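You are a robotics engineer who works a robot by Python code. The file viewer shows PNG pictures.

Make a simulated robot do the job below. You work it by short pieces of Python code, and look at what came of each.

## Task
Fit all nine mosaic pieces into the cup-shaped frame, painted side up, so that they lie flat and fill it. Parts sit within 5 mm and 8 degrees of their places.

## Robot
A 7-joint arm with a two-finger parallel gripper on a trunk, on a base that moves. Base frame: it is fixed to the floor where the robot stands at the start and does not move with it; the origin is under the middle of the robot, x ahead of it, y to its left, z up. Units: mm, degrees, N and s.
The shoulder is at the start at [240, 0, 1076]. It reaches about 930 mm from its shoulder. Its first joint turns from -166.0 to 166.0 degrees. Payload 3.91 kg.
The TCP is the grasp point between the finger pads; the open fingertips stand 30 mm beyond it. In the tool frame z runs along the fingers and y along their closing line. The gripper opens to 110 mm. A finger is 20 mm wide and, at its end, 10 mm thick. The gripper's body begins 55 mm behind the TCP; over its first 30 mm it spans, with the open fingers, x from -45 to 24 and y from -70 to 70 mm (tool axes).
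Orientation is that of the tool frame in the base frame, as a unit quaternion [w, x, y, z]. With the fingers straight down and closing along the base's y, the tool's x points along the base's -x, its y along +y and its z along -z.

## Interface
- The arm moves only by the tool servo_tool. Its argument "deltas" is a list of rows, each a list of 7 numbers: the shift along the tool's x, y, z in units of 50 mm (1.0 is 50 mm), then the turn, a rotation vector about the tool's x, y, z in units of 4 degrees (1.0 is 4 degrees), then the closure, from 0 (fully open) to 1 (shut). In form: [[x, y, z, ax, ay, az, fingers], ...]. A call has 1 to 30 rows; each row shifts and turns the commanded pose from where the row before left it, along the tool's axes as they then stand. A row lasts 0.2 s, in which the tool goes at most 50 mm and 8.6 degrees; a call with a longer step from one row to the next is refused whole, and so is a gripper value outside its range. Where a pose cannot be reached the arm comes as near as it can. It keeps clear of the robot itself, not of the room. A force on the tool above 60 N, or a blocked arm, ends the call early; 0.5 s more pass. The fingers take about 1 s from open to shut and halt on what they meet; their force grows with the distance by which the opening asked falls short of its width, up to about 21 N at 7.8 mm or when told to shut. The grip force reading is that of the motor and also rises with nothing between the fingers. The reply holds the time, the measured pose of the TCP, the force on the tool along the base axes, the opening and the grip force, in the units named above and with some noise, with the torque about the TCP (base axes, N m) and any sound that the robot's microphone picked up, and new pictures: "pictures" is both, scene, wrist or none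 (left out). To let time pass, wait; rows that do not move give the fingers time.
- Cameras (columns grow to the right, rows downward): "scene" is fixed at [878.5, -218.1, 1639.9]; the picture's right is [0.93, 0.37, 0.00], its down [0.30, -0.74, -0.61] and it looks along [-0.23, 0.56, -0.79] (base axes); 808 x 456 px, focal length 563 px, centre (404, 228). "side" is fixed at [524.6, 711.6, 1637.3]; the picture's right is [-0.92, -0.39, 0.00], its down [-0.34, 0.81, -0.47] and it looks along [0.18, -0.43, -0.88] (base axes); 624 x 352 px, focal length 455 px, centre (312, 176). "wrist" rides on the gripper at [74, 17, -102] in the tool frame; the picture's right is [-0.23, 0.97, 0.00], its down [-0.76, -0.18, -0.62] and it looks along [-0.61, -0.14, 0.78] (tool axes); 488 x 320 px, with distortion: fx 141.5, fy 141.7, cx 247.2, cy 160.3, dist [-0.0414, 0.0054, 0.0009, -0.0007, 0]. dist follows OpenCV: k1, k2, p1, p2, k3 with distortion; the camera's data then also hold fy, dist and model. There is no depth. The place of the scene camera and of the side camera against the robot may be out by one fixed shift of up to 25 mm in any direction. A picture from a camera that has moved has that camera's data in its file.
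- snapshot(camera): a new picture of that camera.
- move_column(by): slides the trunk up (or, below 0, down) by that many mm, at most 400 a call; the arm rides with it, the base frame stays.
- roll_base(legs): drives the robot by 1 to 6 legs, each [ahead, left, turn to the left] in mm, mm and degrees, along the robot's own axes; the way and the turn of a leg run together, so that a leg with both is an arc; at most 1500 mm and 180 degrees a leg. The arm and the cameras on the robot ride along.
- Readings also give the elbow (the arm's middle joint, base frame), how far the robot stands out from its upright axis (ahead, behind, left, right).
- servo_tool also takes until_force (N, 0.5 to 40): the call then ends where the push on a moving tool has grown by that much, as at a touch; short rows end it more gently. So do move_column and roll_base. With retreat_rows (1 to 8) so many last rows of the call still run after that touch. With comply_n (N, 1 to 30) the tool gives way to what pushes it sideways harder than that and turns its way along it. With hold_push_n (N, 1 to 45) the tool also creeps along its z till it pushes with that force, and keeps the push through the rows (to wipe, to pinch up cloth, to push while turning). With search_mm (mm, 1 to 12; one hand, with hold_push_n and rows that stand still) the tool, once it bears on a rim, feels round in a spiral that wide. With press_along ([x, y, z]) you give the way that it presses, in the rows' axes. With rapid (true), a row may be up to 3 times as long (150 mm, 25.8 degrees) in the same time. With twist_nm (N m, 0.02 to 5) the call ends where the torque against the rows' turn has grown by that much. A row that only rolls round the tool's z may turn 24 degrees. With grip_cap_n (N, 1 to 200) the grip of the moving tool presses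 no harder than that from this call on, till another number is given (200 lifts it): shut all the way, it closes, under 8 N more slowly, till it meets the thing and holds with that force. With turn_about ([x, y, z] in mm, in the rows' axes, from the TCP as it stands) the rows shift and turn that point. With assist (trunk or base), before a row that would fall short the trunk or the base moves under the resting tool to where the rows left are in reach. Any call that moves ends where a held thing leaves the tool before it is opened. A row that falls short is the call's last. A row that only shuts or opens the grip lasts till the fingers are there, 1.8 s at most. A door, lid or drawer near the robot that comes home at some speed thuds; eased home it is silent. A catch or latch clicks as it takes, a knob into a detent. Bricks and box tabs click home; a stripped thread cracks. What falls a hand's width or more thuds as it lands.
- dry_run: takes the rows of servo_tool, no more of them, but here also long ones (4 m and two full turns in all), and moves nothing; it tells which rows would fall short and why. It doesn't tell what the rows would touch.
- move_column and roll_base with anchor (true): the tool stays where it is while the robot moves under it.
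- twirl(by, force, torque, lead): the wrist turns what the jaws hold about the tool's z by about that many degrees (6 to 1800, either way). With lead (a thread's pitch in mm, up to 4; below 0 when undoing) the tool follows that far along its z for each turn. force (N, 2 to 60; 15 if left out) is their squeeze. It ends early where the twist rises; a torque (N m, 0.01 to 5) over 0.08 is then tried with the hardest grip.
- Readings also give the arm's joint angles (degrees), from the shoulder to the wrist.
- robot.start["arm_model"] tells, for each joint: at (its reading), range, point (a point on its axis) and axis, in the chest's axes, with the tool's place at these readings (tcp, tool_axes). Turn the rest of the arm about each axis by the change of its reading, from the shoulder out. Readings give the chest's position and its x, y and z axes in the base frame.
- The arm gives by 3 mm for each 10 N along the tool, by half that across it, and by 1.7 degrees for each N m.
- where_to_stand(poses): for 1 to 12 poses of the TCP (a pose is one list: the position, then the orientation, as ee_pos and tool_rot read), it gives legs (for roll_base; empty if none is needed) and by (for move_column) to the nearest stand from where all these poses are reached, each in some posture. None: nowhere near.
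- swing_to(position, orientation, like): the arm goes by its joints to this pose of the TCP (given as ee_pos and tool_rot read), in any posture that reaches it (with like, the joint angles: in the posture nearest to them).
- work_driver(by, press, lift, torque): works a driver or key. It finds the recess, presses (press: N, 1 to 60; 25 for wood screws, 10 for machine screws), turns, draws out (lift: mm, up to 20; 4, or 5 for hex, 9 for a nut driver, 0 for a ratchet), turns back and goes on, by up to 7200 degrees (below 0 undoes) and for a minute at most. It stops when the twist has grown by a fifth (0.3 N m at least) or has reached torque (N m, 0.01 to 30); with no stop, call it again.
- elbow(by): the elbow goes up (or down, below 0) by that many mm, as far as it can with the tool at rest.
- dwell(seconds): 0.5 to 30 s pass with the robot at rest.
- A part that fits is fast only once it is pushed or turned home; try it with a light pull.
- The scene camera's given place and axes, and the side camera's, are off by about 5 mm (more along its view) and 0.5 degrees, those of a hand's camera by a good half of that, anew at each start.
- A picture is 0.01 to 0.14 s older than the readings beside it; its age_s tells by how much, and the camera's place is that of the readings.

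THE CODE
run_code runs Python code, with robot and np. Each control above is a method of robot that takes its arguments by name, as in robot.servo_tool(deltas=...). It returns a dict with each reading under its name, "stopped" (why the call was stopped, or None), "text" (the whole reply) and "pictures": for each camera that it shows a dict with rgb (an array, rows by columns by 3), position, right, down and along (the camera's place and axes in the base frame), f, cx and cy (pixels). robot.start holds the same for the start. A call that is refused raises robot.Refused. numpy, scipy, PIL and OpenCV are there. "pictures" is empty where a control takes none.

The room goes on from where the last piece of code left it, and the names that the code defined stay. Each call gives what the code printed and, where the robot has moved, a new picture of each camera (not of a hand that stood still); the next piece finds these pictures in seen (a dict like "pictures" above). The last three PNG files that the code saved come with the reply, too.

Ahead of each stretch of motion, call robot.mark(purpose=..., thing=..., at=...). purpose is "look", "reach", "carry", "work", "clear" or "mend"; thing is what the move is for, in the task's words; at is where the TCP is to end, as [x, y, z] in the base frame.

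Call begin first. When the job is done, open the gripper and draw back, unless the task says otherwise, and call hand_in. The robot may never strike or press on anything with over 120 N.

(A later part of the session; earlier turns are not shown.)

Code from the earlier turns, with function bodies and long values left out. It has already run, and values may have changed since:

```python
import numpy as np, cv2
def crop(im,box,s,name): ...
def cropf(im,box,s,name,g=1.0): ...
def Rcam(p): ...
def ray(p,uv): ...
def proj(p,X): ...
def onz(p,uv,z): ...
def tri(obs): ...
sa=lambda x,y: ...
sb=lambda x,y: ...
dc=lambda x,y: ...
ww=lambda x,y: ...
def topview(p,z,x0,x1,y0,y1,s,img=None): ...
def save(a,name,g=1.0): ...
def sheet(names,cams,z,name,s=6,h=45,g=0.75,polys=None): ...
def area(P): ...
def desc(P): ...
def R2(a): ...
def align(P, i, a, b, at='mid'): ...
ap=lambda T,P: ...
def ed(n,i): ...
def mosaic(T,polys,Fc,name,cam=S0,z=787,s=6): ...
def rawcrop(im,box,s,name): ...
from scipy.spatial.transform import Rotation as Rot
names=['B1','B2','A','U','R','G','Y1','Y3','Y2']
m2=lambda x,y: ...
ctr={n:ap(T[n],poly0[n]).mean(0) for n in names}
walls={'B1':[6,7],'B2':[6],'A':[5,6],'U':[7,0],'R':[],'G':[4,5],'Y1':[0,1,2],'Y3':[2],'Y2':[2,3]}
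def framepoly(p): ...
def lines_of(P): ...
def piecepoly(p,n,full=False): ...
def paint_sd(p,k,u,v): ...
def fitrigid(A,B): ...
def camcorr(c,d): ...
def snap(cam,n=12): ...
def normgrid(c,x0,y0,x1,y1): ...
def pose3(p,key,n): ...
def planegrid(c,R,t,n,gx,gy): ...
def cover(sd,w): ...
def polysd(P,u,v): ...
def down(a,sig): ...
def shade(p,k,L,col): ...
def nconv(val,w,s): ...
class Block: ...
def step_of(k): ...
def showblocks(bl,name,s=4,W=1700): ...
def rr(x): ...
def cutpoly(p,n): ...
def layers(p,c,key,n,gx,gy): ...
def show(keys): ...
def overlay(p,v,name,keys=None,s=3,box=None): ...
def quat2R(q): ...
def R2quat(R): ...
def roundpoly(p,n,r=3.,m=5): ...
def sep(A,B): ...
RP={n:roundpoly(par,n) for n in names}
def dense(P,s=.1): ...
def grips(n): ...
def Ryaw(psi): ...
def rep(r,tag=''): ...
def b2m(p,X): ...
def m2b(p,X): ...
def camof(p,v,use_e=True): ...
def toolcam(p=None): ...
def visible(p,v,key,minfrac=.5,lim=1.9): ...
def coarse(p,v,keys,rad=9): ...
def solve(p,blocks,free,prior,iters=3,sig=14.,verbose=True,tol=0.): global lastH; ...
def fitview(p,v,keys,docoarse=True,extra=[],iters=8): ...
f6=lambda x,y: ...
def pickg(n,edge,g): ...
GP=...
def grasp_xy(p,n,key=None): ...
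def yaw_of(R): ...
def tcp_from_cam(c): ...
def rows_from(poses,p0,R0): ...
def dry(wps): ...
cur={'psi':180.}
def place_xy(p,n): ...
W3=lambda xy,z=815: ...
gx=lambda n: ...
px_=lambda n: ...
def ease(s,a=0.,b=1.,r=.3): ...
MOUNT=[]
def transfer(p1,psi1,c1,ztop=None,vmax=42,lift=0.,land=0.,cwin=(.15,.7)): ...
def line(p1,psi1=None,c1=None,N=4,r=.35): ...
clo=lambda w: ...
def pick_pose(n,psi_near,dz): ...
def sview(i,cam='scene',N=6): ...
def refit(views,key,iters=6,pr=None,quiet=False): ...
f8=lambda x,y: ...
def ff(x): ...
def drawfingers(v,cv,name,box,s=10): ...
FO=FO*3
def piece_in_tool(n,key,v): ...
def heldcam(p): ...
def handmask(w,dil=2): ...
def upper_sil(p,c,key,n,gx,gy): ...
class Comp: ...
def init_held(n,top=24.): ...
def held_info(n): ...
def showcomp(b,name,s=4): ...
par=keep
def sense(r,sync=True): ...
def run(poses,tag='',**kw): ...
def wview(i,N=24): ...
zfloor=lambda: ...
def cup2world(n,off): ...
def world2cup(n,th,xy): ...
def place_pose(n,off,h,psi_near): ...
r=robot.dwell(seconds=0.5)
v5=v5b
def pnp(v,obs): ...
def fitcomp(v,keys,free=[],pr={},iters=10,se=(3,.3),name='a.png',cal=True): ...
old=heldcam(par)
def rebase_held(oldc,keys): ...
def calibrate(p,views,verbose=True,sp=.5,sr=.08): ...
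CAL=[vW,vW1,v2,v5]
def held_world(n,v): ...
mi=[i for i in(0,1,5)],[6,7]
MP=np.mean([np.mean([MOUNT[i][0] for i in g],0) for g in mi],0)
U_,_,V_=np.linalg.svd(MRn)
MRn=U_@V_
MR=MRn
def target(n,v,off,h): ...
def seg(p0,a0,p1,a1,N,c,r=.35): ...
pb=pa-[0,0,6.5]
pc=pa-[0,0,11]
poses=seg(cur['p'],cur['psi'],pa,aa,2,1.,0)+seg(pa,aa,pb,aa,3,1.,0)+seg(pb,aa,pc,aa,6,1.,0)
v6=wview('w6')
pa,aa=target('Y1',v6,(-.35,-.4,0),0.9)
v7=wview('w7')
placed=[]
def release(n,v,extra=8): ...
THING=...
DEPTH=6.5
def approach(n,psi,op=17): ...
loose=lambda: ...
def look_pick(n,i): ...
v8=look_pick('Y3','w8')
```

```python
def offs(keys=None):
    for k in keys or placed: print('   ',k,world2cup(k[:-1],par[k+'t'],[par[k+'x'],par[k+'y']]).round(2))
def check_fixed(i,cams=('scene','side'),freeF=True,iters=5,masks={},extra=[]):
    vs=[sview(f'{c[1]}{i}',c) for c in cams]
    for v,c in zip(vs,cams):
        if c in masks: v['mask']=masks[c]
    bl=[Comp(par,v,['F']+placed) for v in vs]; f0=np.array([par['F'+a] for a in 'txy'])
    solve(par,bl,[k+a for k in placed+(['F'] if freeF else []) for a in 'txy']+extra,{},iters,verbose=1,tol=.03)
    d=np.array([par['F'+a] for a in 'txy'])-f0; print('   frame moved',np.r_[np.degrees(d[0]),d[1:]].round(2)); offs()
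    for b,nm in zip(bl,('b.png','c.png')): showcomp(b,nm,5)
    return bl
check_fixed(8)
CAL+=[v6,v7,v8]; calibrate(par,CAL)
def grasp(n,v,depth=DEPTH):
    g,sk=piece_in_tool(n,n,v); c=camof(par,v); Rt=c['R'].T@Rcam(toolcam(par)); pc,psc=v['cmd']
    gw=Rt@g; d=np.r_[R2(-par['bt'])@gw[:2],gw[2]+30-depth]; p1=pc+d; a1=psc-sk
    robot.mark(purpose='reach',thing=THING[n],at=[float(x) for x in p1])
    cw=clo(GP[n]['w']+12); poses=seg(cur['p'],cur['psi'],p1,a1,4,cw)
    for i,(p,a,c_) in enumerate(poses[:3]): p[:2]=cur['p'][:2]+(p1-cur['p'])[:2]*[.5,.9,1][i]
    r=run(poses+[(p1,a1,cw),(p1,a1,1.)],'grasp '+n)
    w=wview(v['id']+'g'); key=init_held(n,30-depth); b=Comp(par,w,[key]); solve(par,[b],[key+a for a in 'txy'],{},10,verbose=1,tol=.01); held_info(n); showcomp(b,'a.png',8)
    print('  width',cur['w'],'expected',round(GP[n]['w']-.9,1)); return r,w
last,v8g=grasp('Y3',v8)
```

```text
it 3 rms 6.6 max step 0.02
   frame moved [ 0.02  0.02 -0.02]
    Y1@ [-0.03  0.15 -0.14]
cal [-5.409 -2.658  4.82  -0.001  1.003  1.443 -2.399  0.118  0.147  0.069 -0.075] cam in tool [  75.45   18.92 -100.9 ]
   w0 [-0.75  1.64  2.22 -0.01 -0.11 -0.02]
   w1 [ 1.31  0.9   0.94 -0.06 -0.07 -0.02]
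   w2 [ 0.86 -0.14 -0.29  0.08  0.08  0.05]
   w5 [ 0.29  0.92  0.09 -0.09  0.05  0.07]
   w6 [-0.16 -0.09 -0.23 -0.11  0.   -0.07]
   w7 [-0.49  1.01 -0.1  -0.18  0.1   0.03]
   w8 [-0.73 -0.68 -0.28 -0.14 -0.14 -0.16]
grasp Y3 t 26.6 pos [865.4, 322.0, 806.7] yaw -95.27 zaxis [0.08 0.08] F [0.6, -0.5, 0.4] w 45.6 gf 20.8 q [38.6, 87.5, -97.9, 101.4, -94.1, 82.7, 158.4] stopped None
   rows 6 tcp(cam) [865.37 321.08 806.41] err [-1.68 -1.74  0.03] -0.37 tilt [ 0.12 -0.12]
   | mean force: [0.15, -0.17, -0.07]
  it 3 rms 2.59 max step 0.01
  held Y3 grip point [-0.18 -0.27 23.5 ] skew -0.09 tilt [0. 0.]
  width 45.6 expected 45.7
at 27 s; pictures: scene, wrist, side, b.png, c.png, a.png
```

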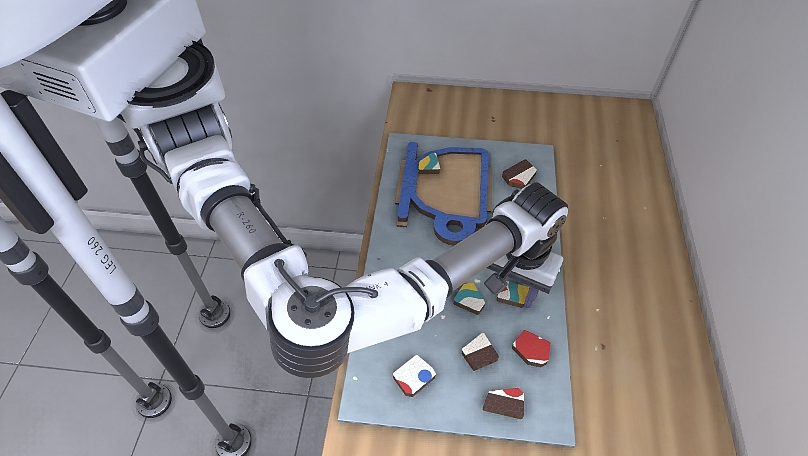

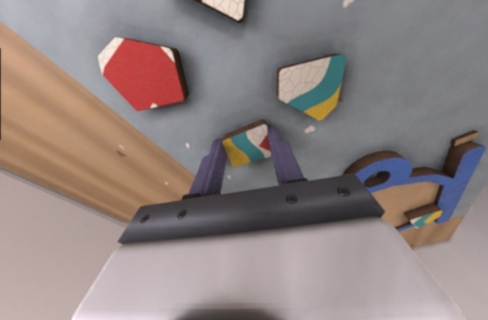

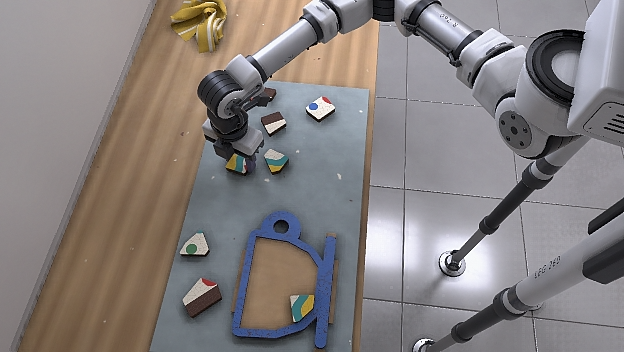

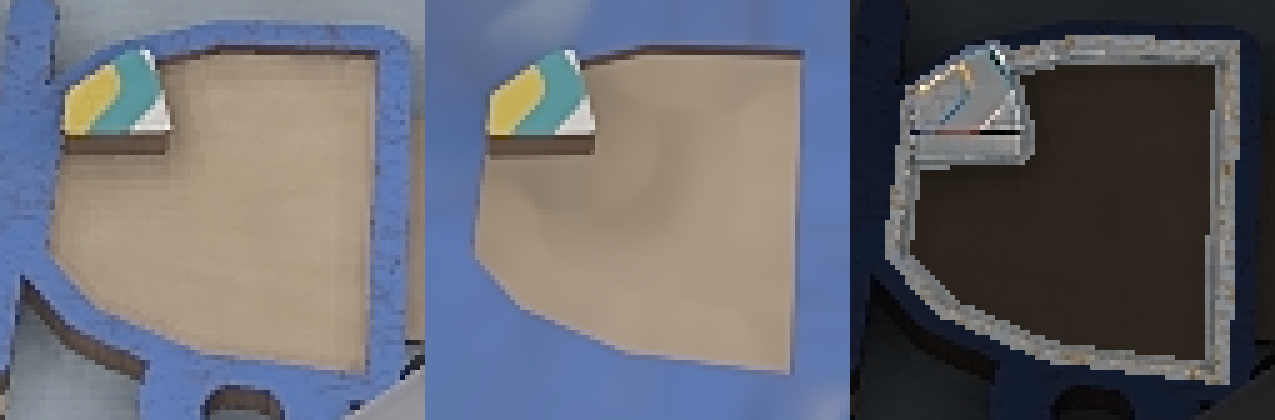

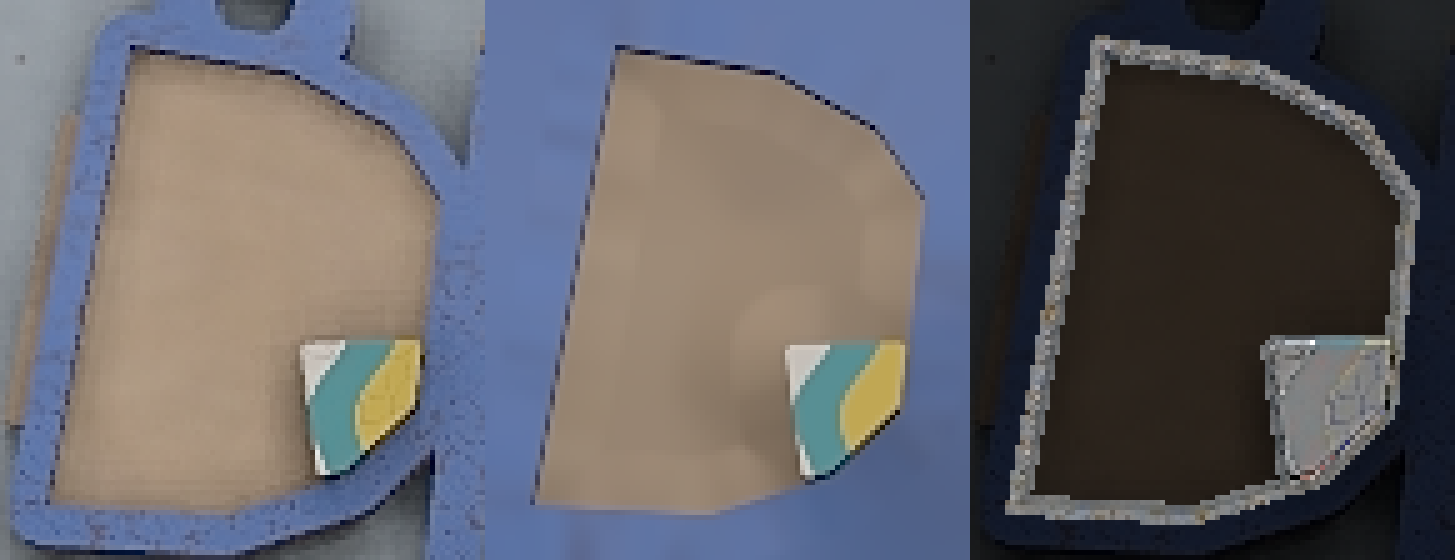

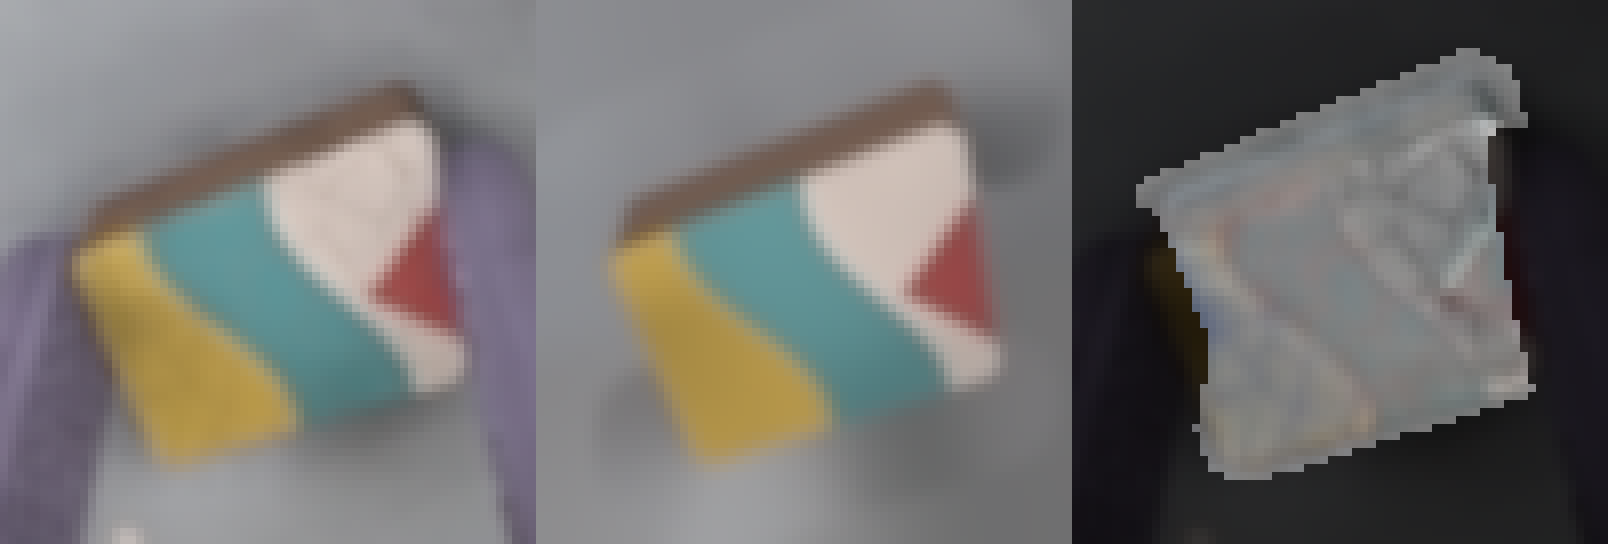

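```python
def tcp_vision(v):
    c=camof(par,v); hc=heldcam(par); M=c['R'].T@hc['R']; return c['position']-M@hc['position'],M
def resync(v):
    t,M=tcp_vision(v); ps=np.degrees(np.arctan2(M[1,0],M[0,0])-par['bt']); ps+=360*np.round((cur['psi']-ps)/360)
    d=m2b(par,t)-cur['p']; print('  resync',d.round(2),round(ps-cur['psi'],2)); cur.update(p=m2b(par,t),psi=ps,R=Ryaw(ps))
def after_grasp(n,w,v):
    par.update({f"{w['id']}e{i}":par[f"{v['id']}e{i}"] for i in range(6)})
    keys=[k for k in loose() if k!=n and visible(par,w,k,.6,1.5)]; ek=[f"{w['id']}e{i}" for i in range(6)]
    if keys:
        bl=[Block(par,w,k,mar=7) for k in keys]; solve(par,bl,ek,{k:(par[k],.7 if i<3 else .05) for i,k in enumerate(ek)},6,verbose=1,tol=.03); print('  ',keys,np.round([par[k] for k in ek],2))
    t,M=tcp_vision(w); key=n+'#'; xy=M@[par[key+'x'],par[key+'y'],0]
    par[key+'z']=par['zm']+par['th']-t[2]-xy[2]
    b=Comp(par,w,[key]); solve(par,[b],[key+a for a in 'txy'],{},10,verbose=1,tol=.01); held_info(n); resync(w)
def carry(n,psi,off,h=18.5):
    p1,ps=place_pose(n,off,h,psi); robot.mark(purpose='carry',thing=THING[n],at=[float(x) for x in place_pose(n,(0,0,0),0,psi)[0]])
    poses=transfer(p1,ps,1.,ztop=868,lift=1.5,land=1.); poses+=[poses[-1]]*(1 if len(poses)<30 else 0)
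    assert abs(np.diff([q[1] for q in poses])).max()<8.55
    return run(poses,'carry '+n)
def look_place(n,i,prev=None,iters=7,freeplaced=False):
    v=wview(i); par.update({f'{i}e{k}':par[f"{prev['id']}e{k}"] if prev else 0. for k in range(6)}); k=n+'#'
    b=fitcomp(v,['F',k]+placed,[k+a for a in 'txy']+([q+a for q in placed for a in 'txy'] if freeplaced else []),pr={q+a:(par[q+a],.005 if a=='t' else .15) for q in placed for a in 'txy'},se=(3,.08),iters=iters); held_info(n); held_world(n,v); return v
after_grasp('Y3',v8g,v8)
last=carry('Y3',104,(2.5,2,0))
v9=look_place('Y3','w9')
```

```text
it 5 rms 3.6 max step 0.14
   ['R', 'Y2'] [ 0.37  0.5  -0.23 -0.09 -0.09 -0.16]
  it 3 rms 2.41 max step 0.01
  held Y3 grip point [ 0.35 -0.11 22.53] skew -0.09 tilt [0. 0.]
  resync [-1.05 -1.71  0.05] -0.53
carry Y3 t 32.9 pos [633.4, 519.2, 833.9] yaw 103.90 zaxis [ 0.09 -0.07] F [-0.4, 0.0, -0.1] w 45.6 gf 21.2 q [12.5, 89.4, -96.8, 123.2, -94.2, 84.8, 7.0] stopped None
   rows 30 tcp(cam) [634.9  517.42 832.72] err [-0.71 -2.77 -0.52] -0.2 tilt [ 0.03 -0.23]
  it 6 rms 2.77 max step 0.26
  w9 ['F', 'Y3#', 'Y1@'] e [-1.22  1.97  0.45 -0.21 -0.32  0.15] sd [0.08 0.07 0.05 0.02 0.03 0.02]
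  held Y3 grip point [ 0.13 -0.07 22.53] skew -0.00 tilt [0. 0.]
  piece Y3 off (du,dv,deg) [3.59 0.78 0.03] height 19.08 tilt [-0.36  0.44]
at 33 s; pictures: scene, wrist, side, a.png
```

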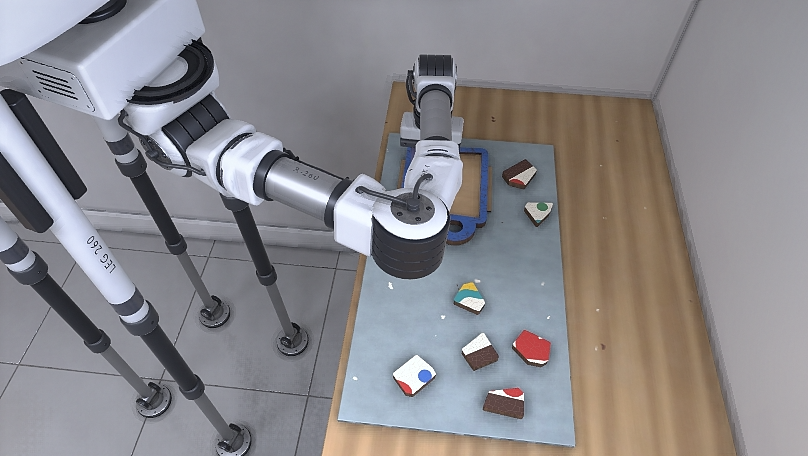

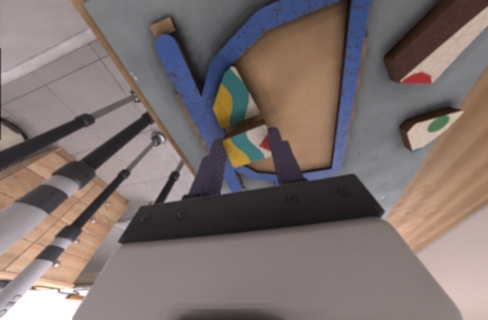

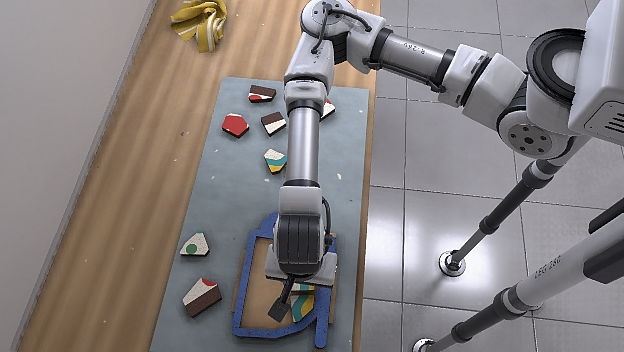

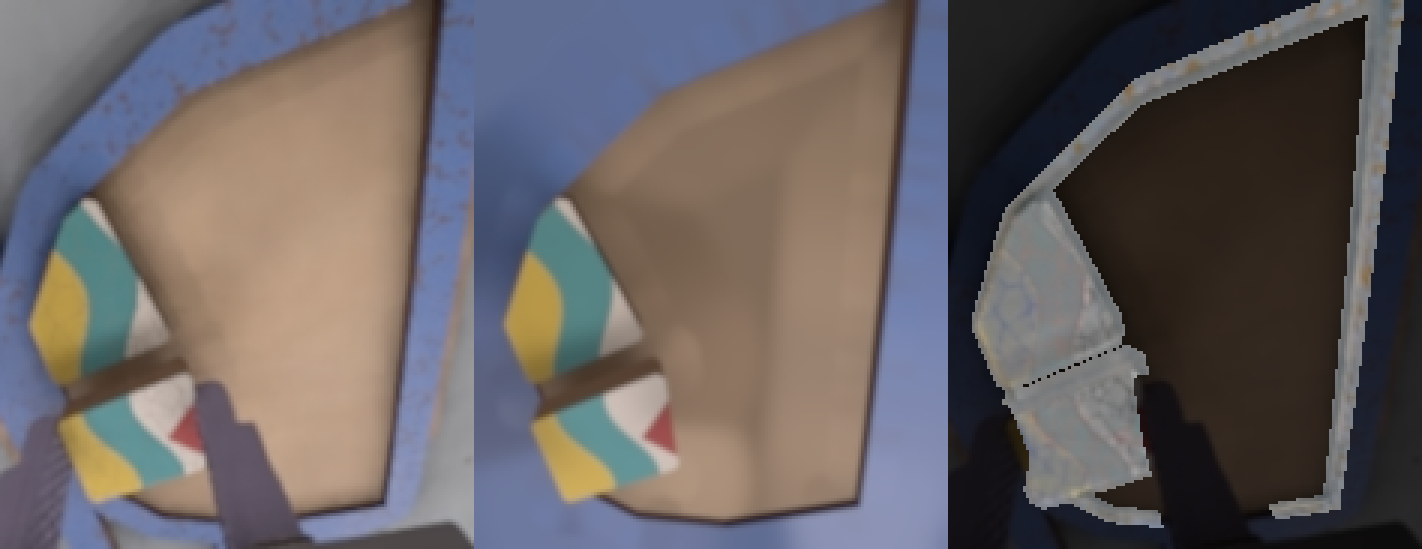

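```python
def fitcomp(v,keys,free=[],pr={},iters=10,se=(3,.3),name='a.png',others=[]):
    ek=[f"{v['id']}e{i}" for i in range(6)]
    for k in ek: par.setdefault(k,0.)
    P={k:(0,se[0] if i<3 else se[1]) for i,k in enumerate(ek)}; P.update(pr)
    b=Comp(par,v,keys); ob=[Block(par,v,k,mar=7) for k in others if visible(par,v,k,.7,1.7)]
    sd=solve(par,[b]+ob,ek+free,P,iters,verbose=1,tol=.04)
    c=camof(par,v); H=lastH+np.diag([0]*6+[1/P[k][1]**2 if k in P else 1e-6 for k in free]); v['meas']=(c['position'].copy(),c['R'].copy(),H[:6,:6]-H[:6,6:]@np.linalg.solve(H[6:,6:],H[6:,:6])+1e-4*np.eye(6) if free else H+1e-4*np.eye(6))
    print(' ',v['id'],b.keys,[o.n for o in ob],'e',np.round([par[k] for k in ek],2))
    if name: showcomp(b,name)
    return b
def look_place(n,i,prev=None,iters=7,freeplaced=False):
    v=wview(i); par.update({f'{i}e{k}':par[f"{prev['id']}e{k}"] if prev else 0. for k in range(6)}); k=n+'#'
    b=fitcomp(v,['F',k]+placed,[k+a for a in 'txy']+([q+a for q in placed for a in 'txy'] if freeplaced else []),pr={q+a:(par[q+a],.005 if a=='t' else .15) for q in placed for a in 'txy'},se=(3,.04),iters=iters,others=[q for q in loose() if q!=n]); held_info(n); held_world(n,v); return v
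def clearance(n,off):
    th,xy=cup2world(n,np.array(off,float)); Q=(RP[n]-ctr[n])@R2(th).T+xy
    out={k[:-1]:sep(Q,(RP[k[:-1]]-ctr[k[:-1]])@R2(par[k+'t']).T+[par[k+'x'],par[k+'y']]) for k in placed}
    N,O=lines_of((framepoly(par)-ctr['F'])@R2(par['Ft']).T+[par['Fx'],par['Fy']])
    out.update({f'W{i}':O[i]-(Q@N[i]).max() for i in walls[n]})
    return {k:round(float(x),2) for k,x in out.items() if x<7}
def setdown(n,v,entry,final,hf=1.0,wallentry=None,uf=3.):
    print('  entry',clearance(n,entry),'final',clearance(n,final))
    pa,aa=target(n,v,entry,16.); pe,ae=target(n,v,wallentry or entry,8.); pf,af=target(n,v,final,hf); pb=pe-[0,0,4]
    robot.mark(purpose='carry',thing=THING[n],at=[float(x) for x in pf])
    p2=pa-[0,0,4]
    poses=seg(cur['p'],cur['psi'],pa,aa,2,1.,0); poses[0][0][:2]+=(pa-cur['p'])[:2]*.25
    poses+=seg(pa,aa,p2,aa,2,1.,0)+seg(p2,aa,pe,ae,2 if wallentry else 1,1.,0)+seg(pe,ae,pb,ae,2,1.,0)+[(pb+u*(pf-pb),ae+u*(af-ae),1.) for u in(.35,.65,.88,1,1,1)]
    return run(poses,'set down '+n,until_force=uf)
v9=look_place('Y3','w9',v9,4)
last=setdown('Y3',v9,(2.5,2,0),(-.1,-.3,0))
v10=look_place('Y3','w10',v9,5)
```

```text
it 3 rms 2.75 max step 0.29
  w9 ['F', 'Y3#', 'Y1@'] [] e [-0.61  1.98  0.83 -0.18 -0.09  0.16]
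  held Y3 grip point [ 0.12 -0.07 22.53] skew -0.01 tilt [0. 0.]
  piece Y3 off (du,dv,deg) [3.53 0.89 0.03] height 19.40 tilt [-0.13  0.41]
  entry {'Y1': 4.01, 'W2': 2.55} final {'Y1': 1.12, 'W2': 0.25}
  piece Y3 off (du,dv,deg) [3.53 0.89 0.03] height 19.40 tilt [-0.13  0.41]
  piece Y3 off (du,dv,deg) [3.53 0.89 0.03] height 19.40 tilt [-0.13  0.41]
  piece Y3 off (du,dv,deg) [3.53 0.89 0.03] height 19.40 tilt [-0.13  0.41]
set down Y3 t 35.9 pos [631.4, 522.4, 816.1] yaw 103.81 zaxis [ 0.11 -0.23] F [0.2, -0.2, 0.3] w 45.6 gf 20.6 q [11.8, 87.4, -98.6, 122.6, -96.9, 84.4, 7.3] stopped stopped in row 12: the force on the tool changed by as much as was asked; the commanded pose now lies on the row's line, as far along as the tool got
   rows 13 tcp(cam) [632.52 521.79 816.39] err [-0.95 -1.55  1.5 ] -0.13 tilt [ 0.13 -0.13]
   | stopped in row 12: the force on the tool changed by as much as was asked; the commanded pose now lies on the row's line, as far along as the tool got
  it 4 rms 5.04 max step 0.4
  w10 ['F', 'Y3#', 'Y1@'] [] e [ 0.03  0.43 -1.04 -0.15 -0.1   0.07]
  held Y3 grip point [-0.17 -0.02 22.53] skew 0.00 tilt [0. 0.]
  piece Y3 off (du,dv,deg) [ 0.48  0.02 -0.  ] height 1.12 tilt [-0.23  0.28]
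at 36 s; pictures: scene, wrist, side, a.png
```

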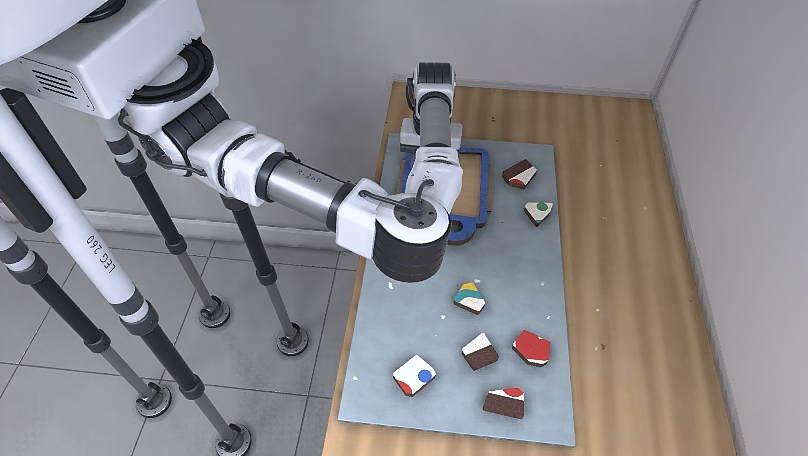

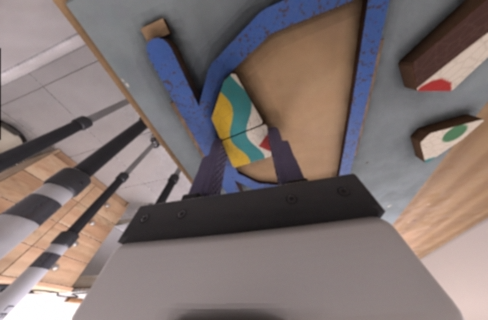

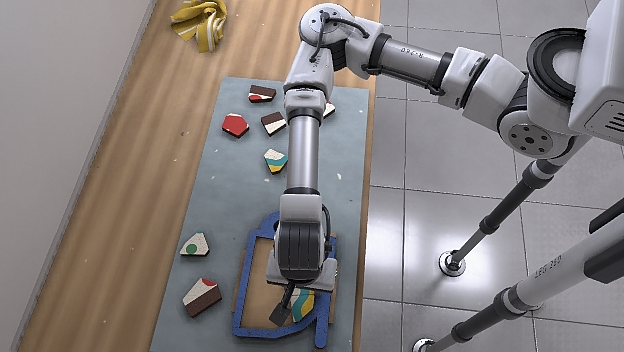

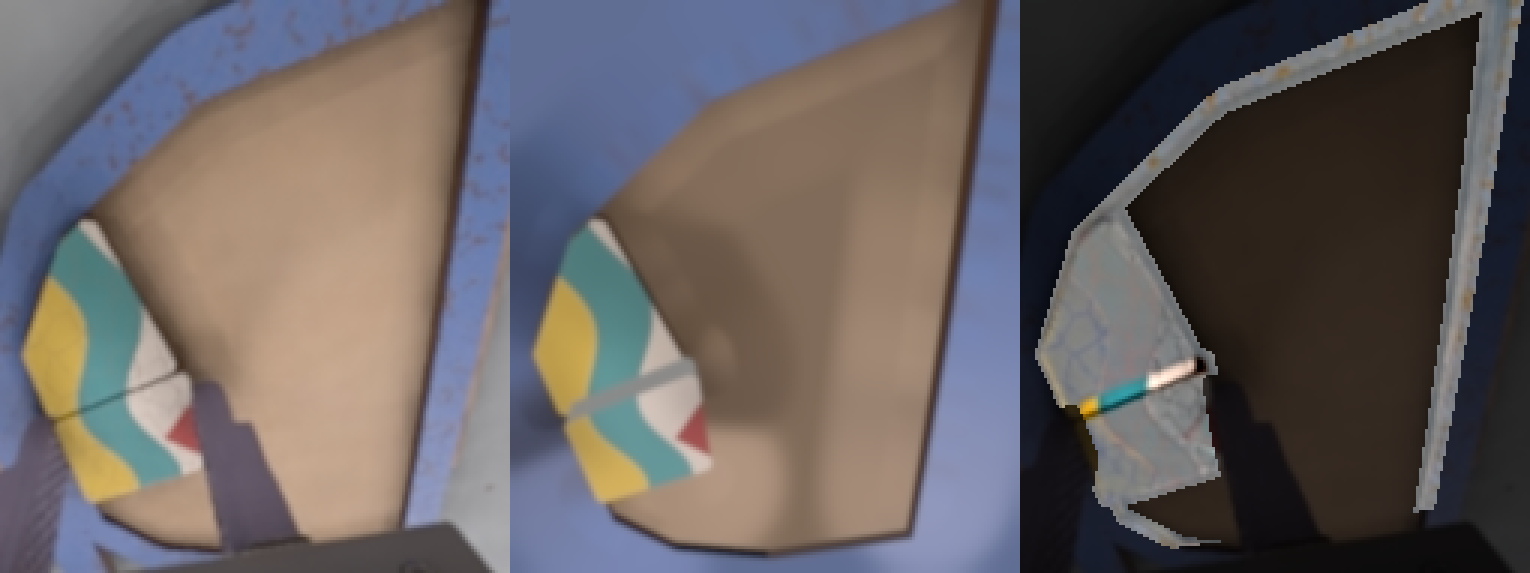

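```python
def look_seated(n,i,prev,v=None,iters=6):
    v=v or wview(i); par.update({f'{i}e{k}':par[f"{prev['id']}e{k}"] for k in range(6)})
    o,h,th,t=held_world(n,v); k=n+'@'; par.update({k+'t':th,k+'x':t[0],k+'y':t[1],k+'z':t[2]})
    pr={q+a:(par[q+a],.01 if a=='t' else .3) for q in placed for a in 'txy'}; pr[k+'z']=(t[2],.5)
    fitcomp(v,['F']+placed+[k],[k+a for a in 'txyz']+[q+a for q in placed for a in 'txy'],pr=pr,se=(3,.04),iters=iters)
    offs(placed+[k]); print('   height %.2f'%(par[k+'z']-par['th']-zfloor()),clearance(n,world2cup(n,par[k+'t'],[par[k+'x'],par[k+'y']]))); return v
def release(n,extra=8):
    k=n+'@'; par.pop(k+'z',None); placed.append(k)
    robot.mark(purpose='clear',thing=THING[n],at=[float(x) for x in cur['p']])
    r=run([(cur['p'].copy(),cur['psi'],clo(GP[n]['w']+extra))],'release '+n); assert cur['w']>GP[n]['w']+extra-3; return r
v10=look_seated('Y3','w10',v10,v10)
o=world2cup('Y3',par['Y3@t'],[par['Y3@x'],par['Y3@y']]); assert abs(o).max()<.8
resync(v10)
last=release('Y3'); DEPTH=5.7
last=approach('Y2',80)
v11=look_pick('Y2','w11')
```

```text
piece Y3 off (du,dv,deg) [ 0.48  0.02 -0.  ] height 1.12 tilt [-0.23  0.28]
  it 5 rms 2.98 max step 0.14
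  w10 ['F', 'Y1@', 'Y3@'] [] e [ 0.11  0.21 -1.09 -0.11 -0.07  0.12]
    Y1@ [ 0.34  0.19 -0.5 ]
    Y3@ [ 0.4  -0.01 -0.08]
   height 0.90 {'Y1': 1.21, 'W2': 0.5}
  resync [ 0.4   0.27 -0.61] 0.12
release Y3 t 37.0 pos [631.4, 522.4, 816.1] yaw 103.81 zaxis [ 0.11 -0.23] F [0.2, 0.2, -0.6] w 54.5 gf 0.0 q [11.8, 87.4, -98.6, 122.6, -96.9, 84.4, 7.3] stopped None
   rows 1 tcp(cam) [632.52 521.79 816.39] err [-0.4  -0.27  0.61] -0.12 tilt [ 0.13 -0.13]
   | mean force: [-0.27, -0.05, 0.0]
approach Y2 t 40.0 pos [798.4, 281.1, 823.0] yaw 80.02 zaxis [-0.09 -0.07] F [-0.6, 0.3, -0.6] w 66.5 gf 0.0 q [49.6, 89.0, -98.2, 116.7, -94.5, 83.2, -12.7] stopped None
   rows 14 tcp(cam) [799.11 280.63 822.35] err [-0.57 -0.41 -0.48] -0.11 tilt [-0.23  0.07]
  it 5 rms 4.65 max step 0.16
w11 ['R', 'Y2'] e [ 0.38  1.01 -0.31 -0.48 -0.1  -0.01] sd [0.11 0.14 0.11 0.06 0.04 0.02]
  in tool (array([ 0.54,  0.01, 38.74]), np.float64(-0.13))
at 40 s; pictures: scene, wrist, side, a.png
```

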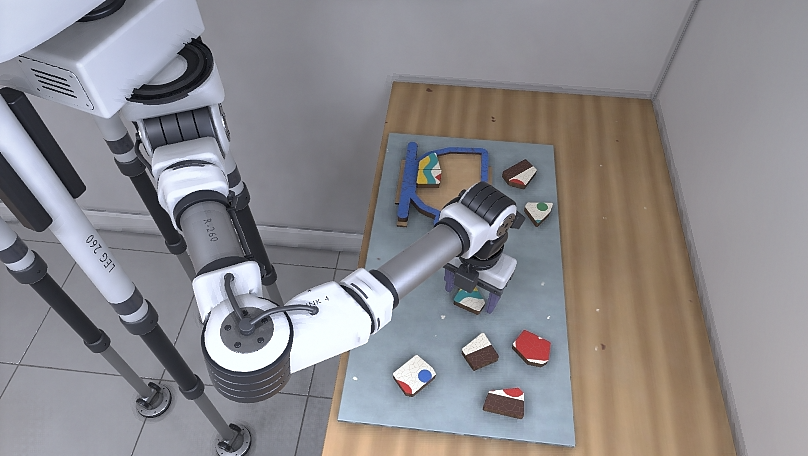

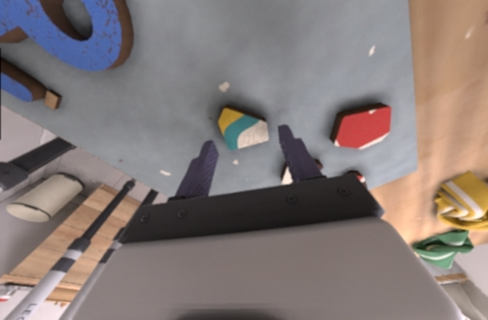

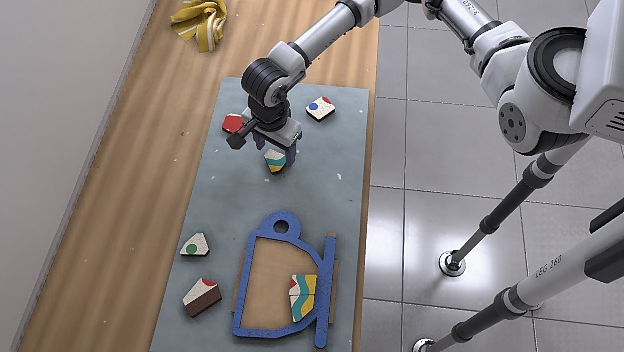

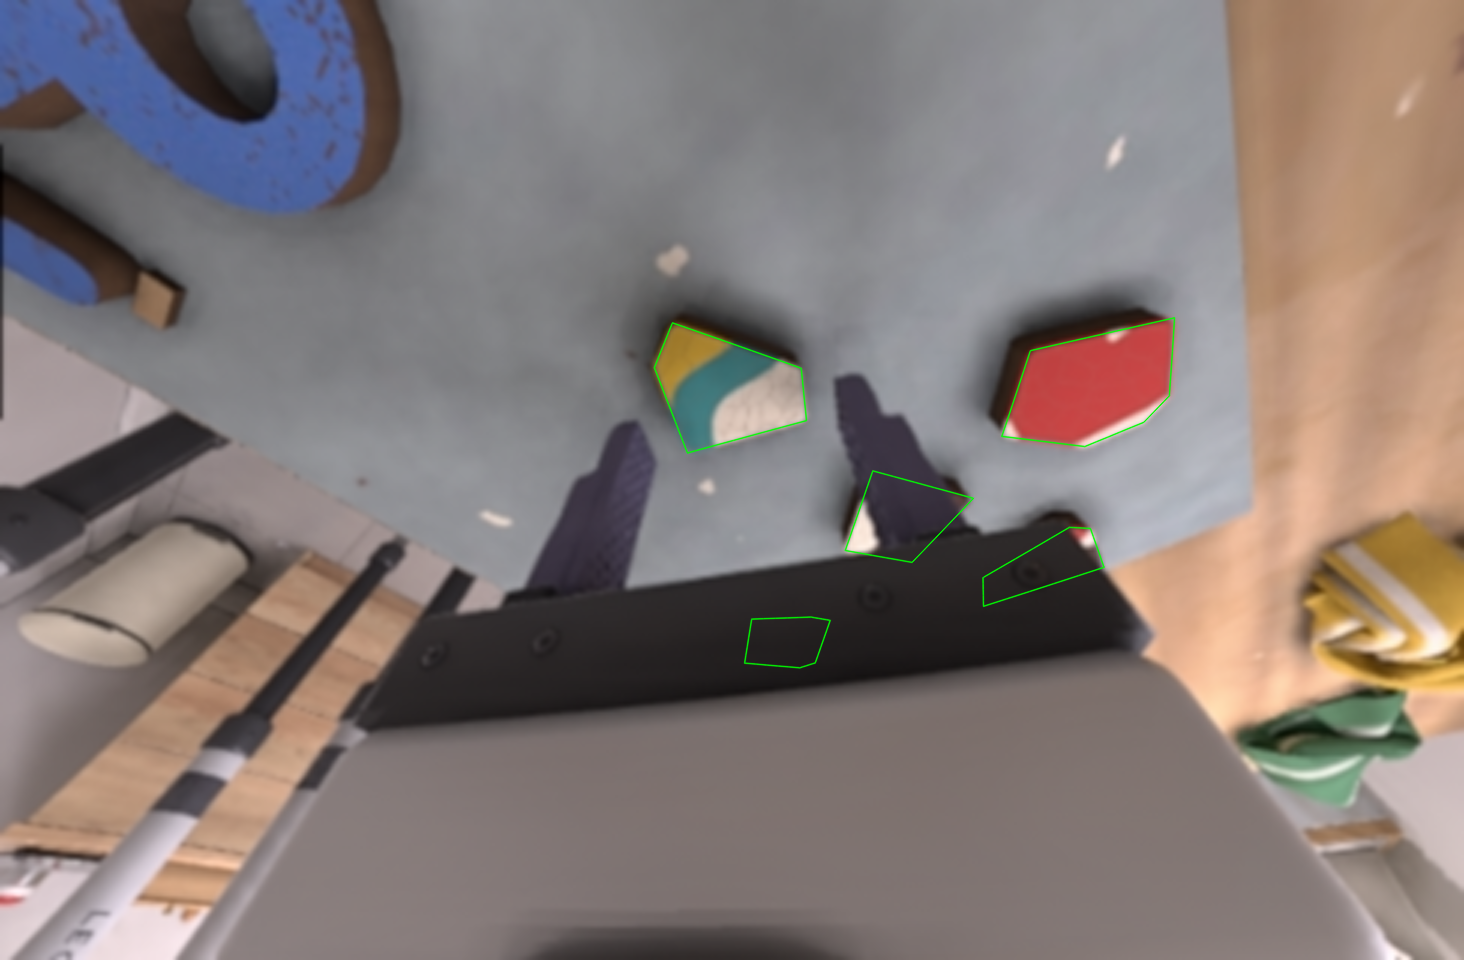

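```python
def rectmask(shape,*polys):
    m=np.ones(shape,np.uint8)
    for P in polys: cv2.fillPoly(m,[np.array(P,np.int32)],0)
    return m>0
check_fixed(11,masks={'scene':rectmask((456,808),[(432,215),(470,178),(500,178),(540,230),(440,260)])},freeF=False)
CAL+=[v9,v10]; calibrate(par,CAL+[v11],verbose=3)
last,v11g=grasp('Y2',v11,DEPTH); assert abs(cur['w']-GP['Y2']['w']+.9)<1
after_grasp('Y2',v11g,v11)
last=carry('Y2',146,(1.3,4.5,0))
v12=look_place('Y2','w12')
```

```text
it 4 rms 7.5 max step 0.03
   frame moved [0. 0. 0.]
    Y1@ [ 0.33  0.14 -0.4 ]
    Y3@ [ 0.05  0.09 -0.16]
cal [-5.265 -2.46   4.489 -0.     1.005  1.576 -2.524 -0.128  0.195  0.048 -0.148] cam in tool [  75.66   19.11 -101.02]
   w9 [-0.43  1.35  0.83 -0.13 -0.03  0.14]
   w10 [ 0.3  -0.43 -1.07 -0.06 -0.01  0.1 ]
   w11 [-0.04  0.59 -0.3  -0.41 -0.07 -0.03]
grasp Y2 t 42.2 pos [798.7, 281.1, 809.1] yaw 80.02 zaxis [-0.09 -0.07] F [0.4, -0.5, 0.4] w 48.3 gf 20.9 q [49.4, 88.1, -98.9, 116.2, -95.7, 82.9, -12.8] stopped None
   rows 6 tcp(cam) [800.21 280.32 810.36] err [ 0.23 -1.16  1.66] -0.1 tilt [-0.18  0.03]
   | mean force: [-0.28, -0.28, 0.05]
  it 4 rms 2.71 max step 0.0
  held Y2 grip point [ 1.04  0.69 24.3 ] skew -0.07 tilt [0. 0.]
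  width 48.3 expected 48.8
  it 5 rms 3.12 max step 0.09
   ['R'] [ 0.1   0.49 -1.92 -0.45 -0.1  -0.02]
  it 3 rms 2.56 max step 0.0
  held Y2 grip point [ 0.63  0.57 25.18] skew -0.12 tilt [0. 0.]
  resync [ 0.62 -1.11  0.72] -0.13
carry Y2 t 45.0 pos [658.7, 479.9, 835.4] yaw 146.54 zaxis [-0.03 -0.11] F [0.1, 0.1, 0.0] w 48.2 gf 20.6 q [20.2, 89.6, -96.8, 125.3, -94.2, 84.8, -41.3] stopped None
   rows 13 tcp(cam) [659.84 479.36 834.9 ] err [-1.32  0.13 -1.22] -0.06 tilt [-0.13 -0.01]
  it 5 rms 3.41 max step 0.03
  w12 ['F', 'Y2#', 'Y1@', 'Y3@'] ['A'] e [-0.19 -0.62  0.32 -0.07 -0.23  0.13]
  held Y2 grip point [ 0.58  0.45 25.18] skew -0.17 tilt [0. 0.]
  piece Y2 off (du,dv,deg) [1.36 3.24 0.02] height 18.32 tilt [-0.1   0.08]
at 45 s; pictures: scene, wrist, side, b.png, c.png, a.png
```

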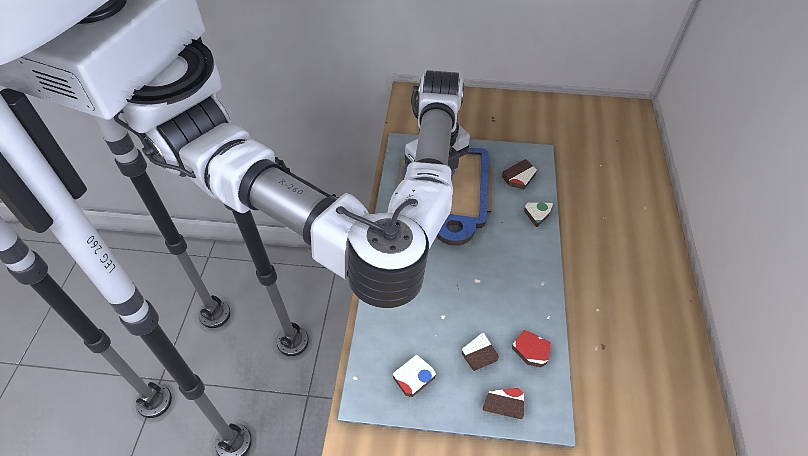

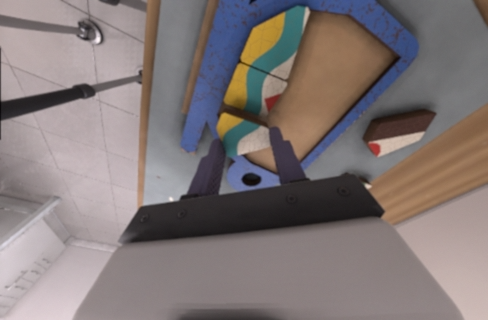

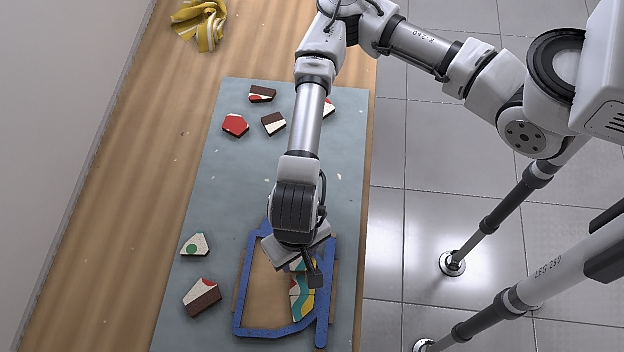

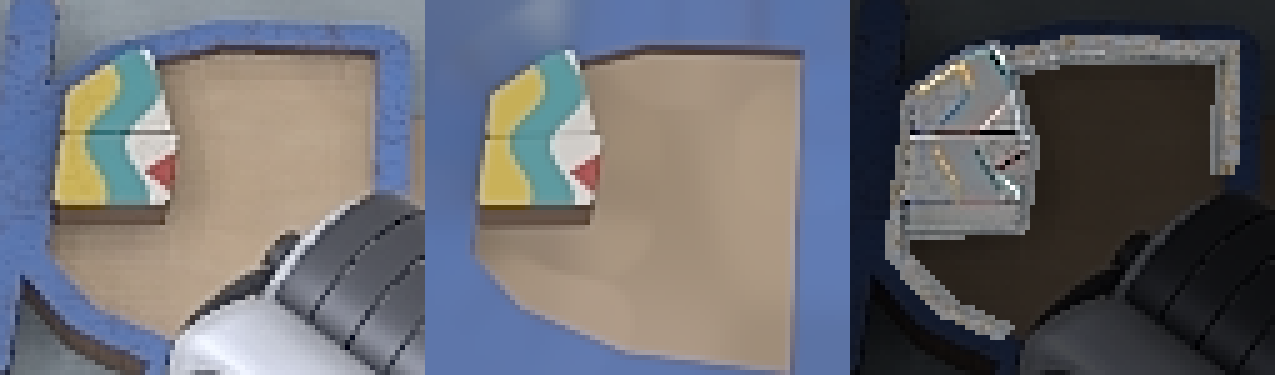

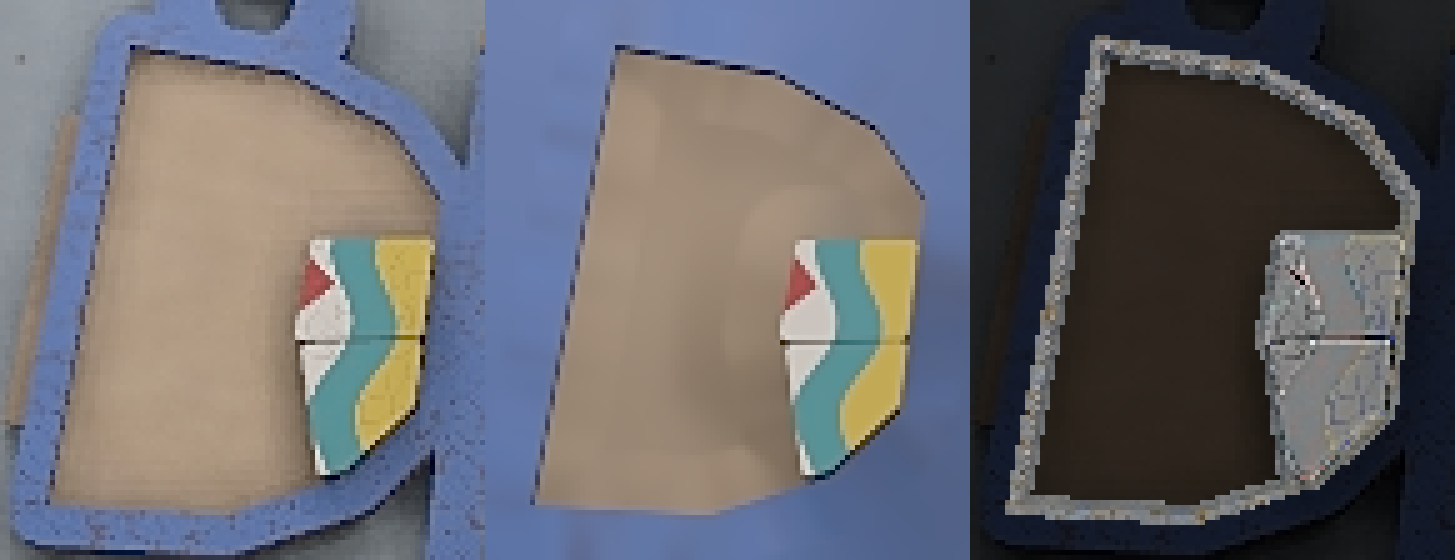

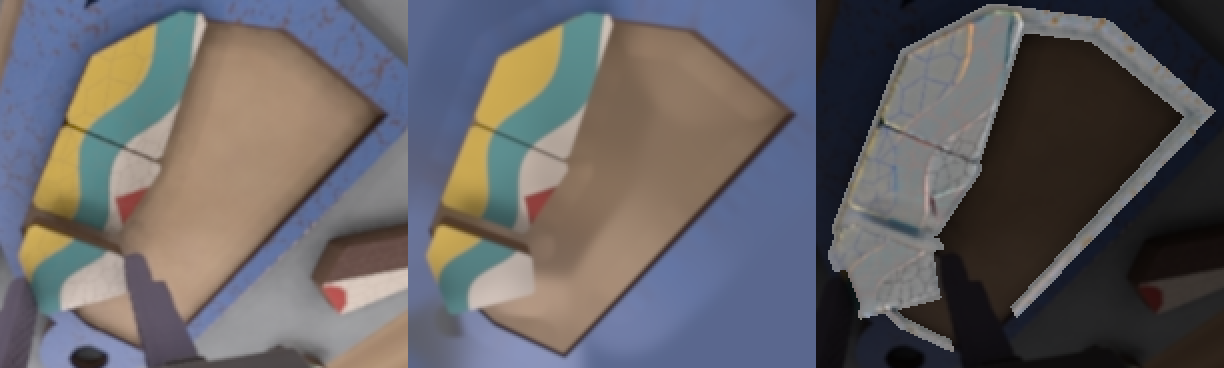

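```python
fr=[q+a for q in placed for a in 'txy']
fitcomp(v12,['F','Y2#']+placed,['Y2#t','Y2#x','Y2#y','dep']+fr,pr={'dep':(6,.5)},se=(3,.04),iters=7,others=['A']); show(['dep','rim']); offs(); held_world('Y2',v12)
```

```text
it 6 rms 3.01 max step 0.06
  w12 ['F', 'Y2#', 'Y1@', 'Y3@'] ['A'] e [ 0.51  0.2   0.42 -0.2  -0.09 -0.03]
dep=6.30 rim=14.50
    Y1@ [-0.31  0.89 -0.69]
    Y3@ [ 0.11  0.44 -0.48]
  piece Y2 off (du,dv,deg) [ 1.04  3.57 -0.13] height 18.64 tilt [0.04 0.21]
at 45 s; pictures: a.png
```

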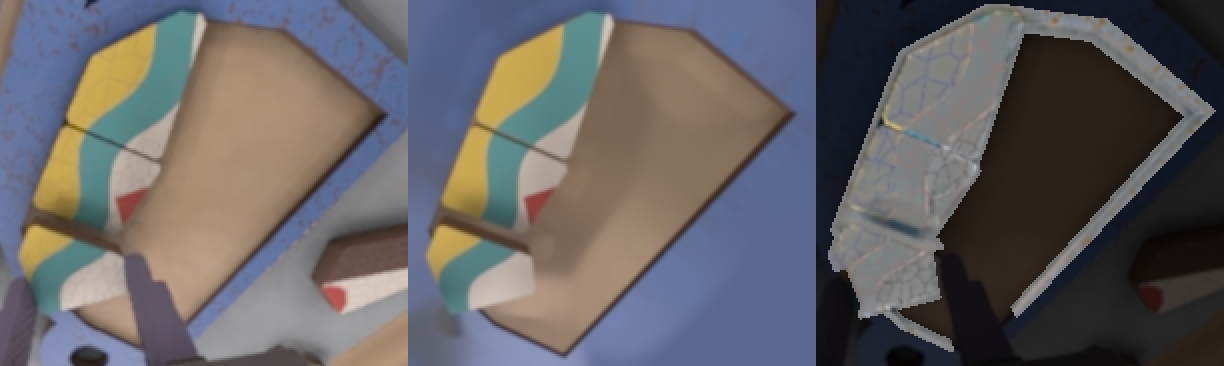

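```python
par['dep']=6.1
def target(n,v,off,h):
    import io,contextlib
    with contextlib.redirect_stdout(io.StringIO()): o,h0,th0,t0=held_world(n,v)
    th,xy=cup2world(n,np.array(off,float)); pc,psc=v['cmd']; tcp,_=tcp_vision(v)
    d=(th-th0+np.pi)%(2*np.pi)-np.pi; new=xy+R2(d)@(tcp[:2]-t0[:2])
    return pc+np.r_[R2(-par['bt'])@(new-tcp[:2]),h-h0]/par['bs'],psc+np.degrees(d)
last=setdown('Y2',v12,(1.2,3.8,0),(.2,-.3,0))
v13=look_seated('Y2','w13',v12)
```

```text
entry {'Y3': 2.64, 'W2': 4.35, 'W3': 2.67} final {'Y3': 1.16, 'W2': 0.25, 'W3': 0.19}
set down Y2 t 47.8 pos [655.3, 480.3, 819.2] yaw 146.54 zaxis [-0.03 -0.11] F [0.1, 0.7, 1.9] w 48.3 gf 21.2 q [19.9, 88.5, -98.9, 125.3, -96.4, 83.6, -40.7] stopped None
   rows 13 tcp(cam) [656.35 478.54 818.72] err [-0.88 -0.45 -0.04] -0.19 tilt [-0.12 -0.02]
   | mean force: [0.61, 0.19, 1.79]
  piece Y2 off (du,dv,deg) [ 0.87 -0.02 -0.13] height 2.18 tilt [0.03 0.22]
  it 5 rms 2.99 max step 0.16
  w13 ['F', 'Y1@', 'Y3@', 'Y2@'] [] e [ 0.5   0.33 -0.03 -0.04 -0.18  0.08]
    Y1@ [-0.02  0.63 -0.51]
    Y3@ [ 0.49  0.34 -0.08]
    Y2@ [0.48 0.47 0.01]
   height 1.56 {'Y3': 1.28, 'W2': 1.01, 'W3': 0.59}
at 48 s; pictures: scene, wrist, side, a.png
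```

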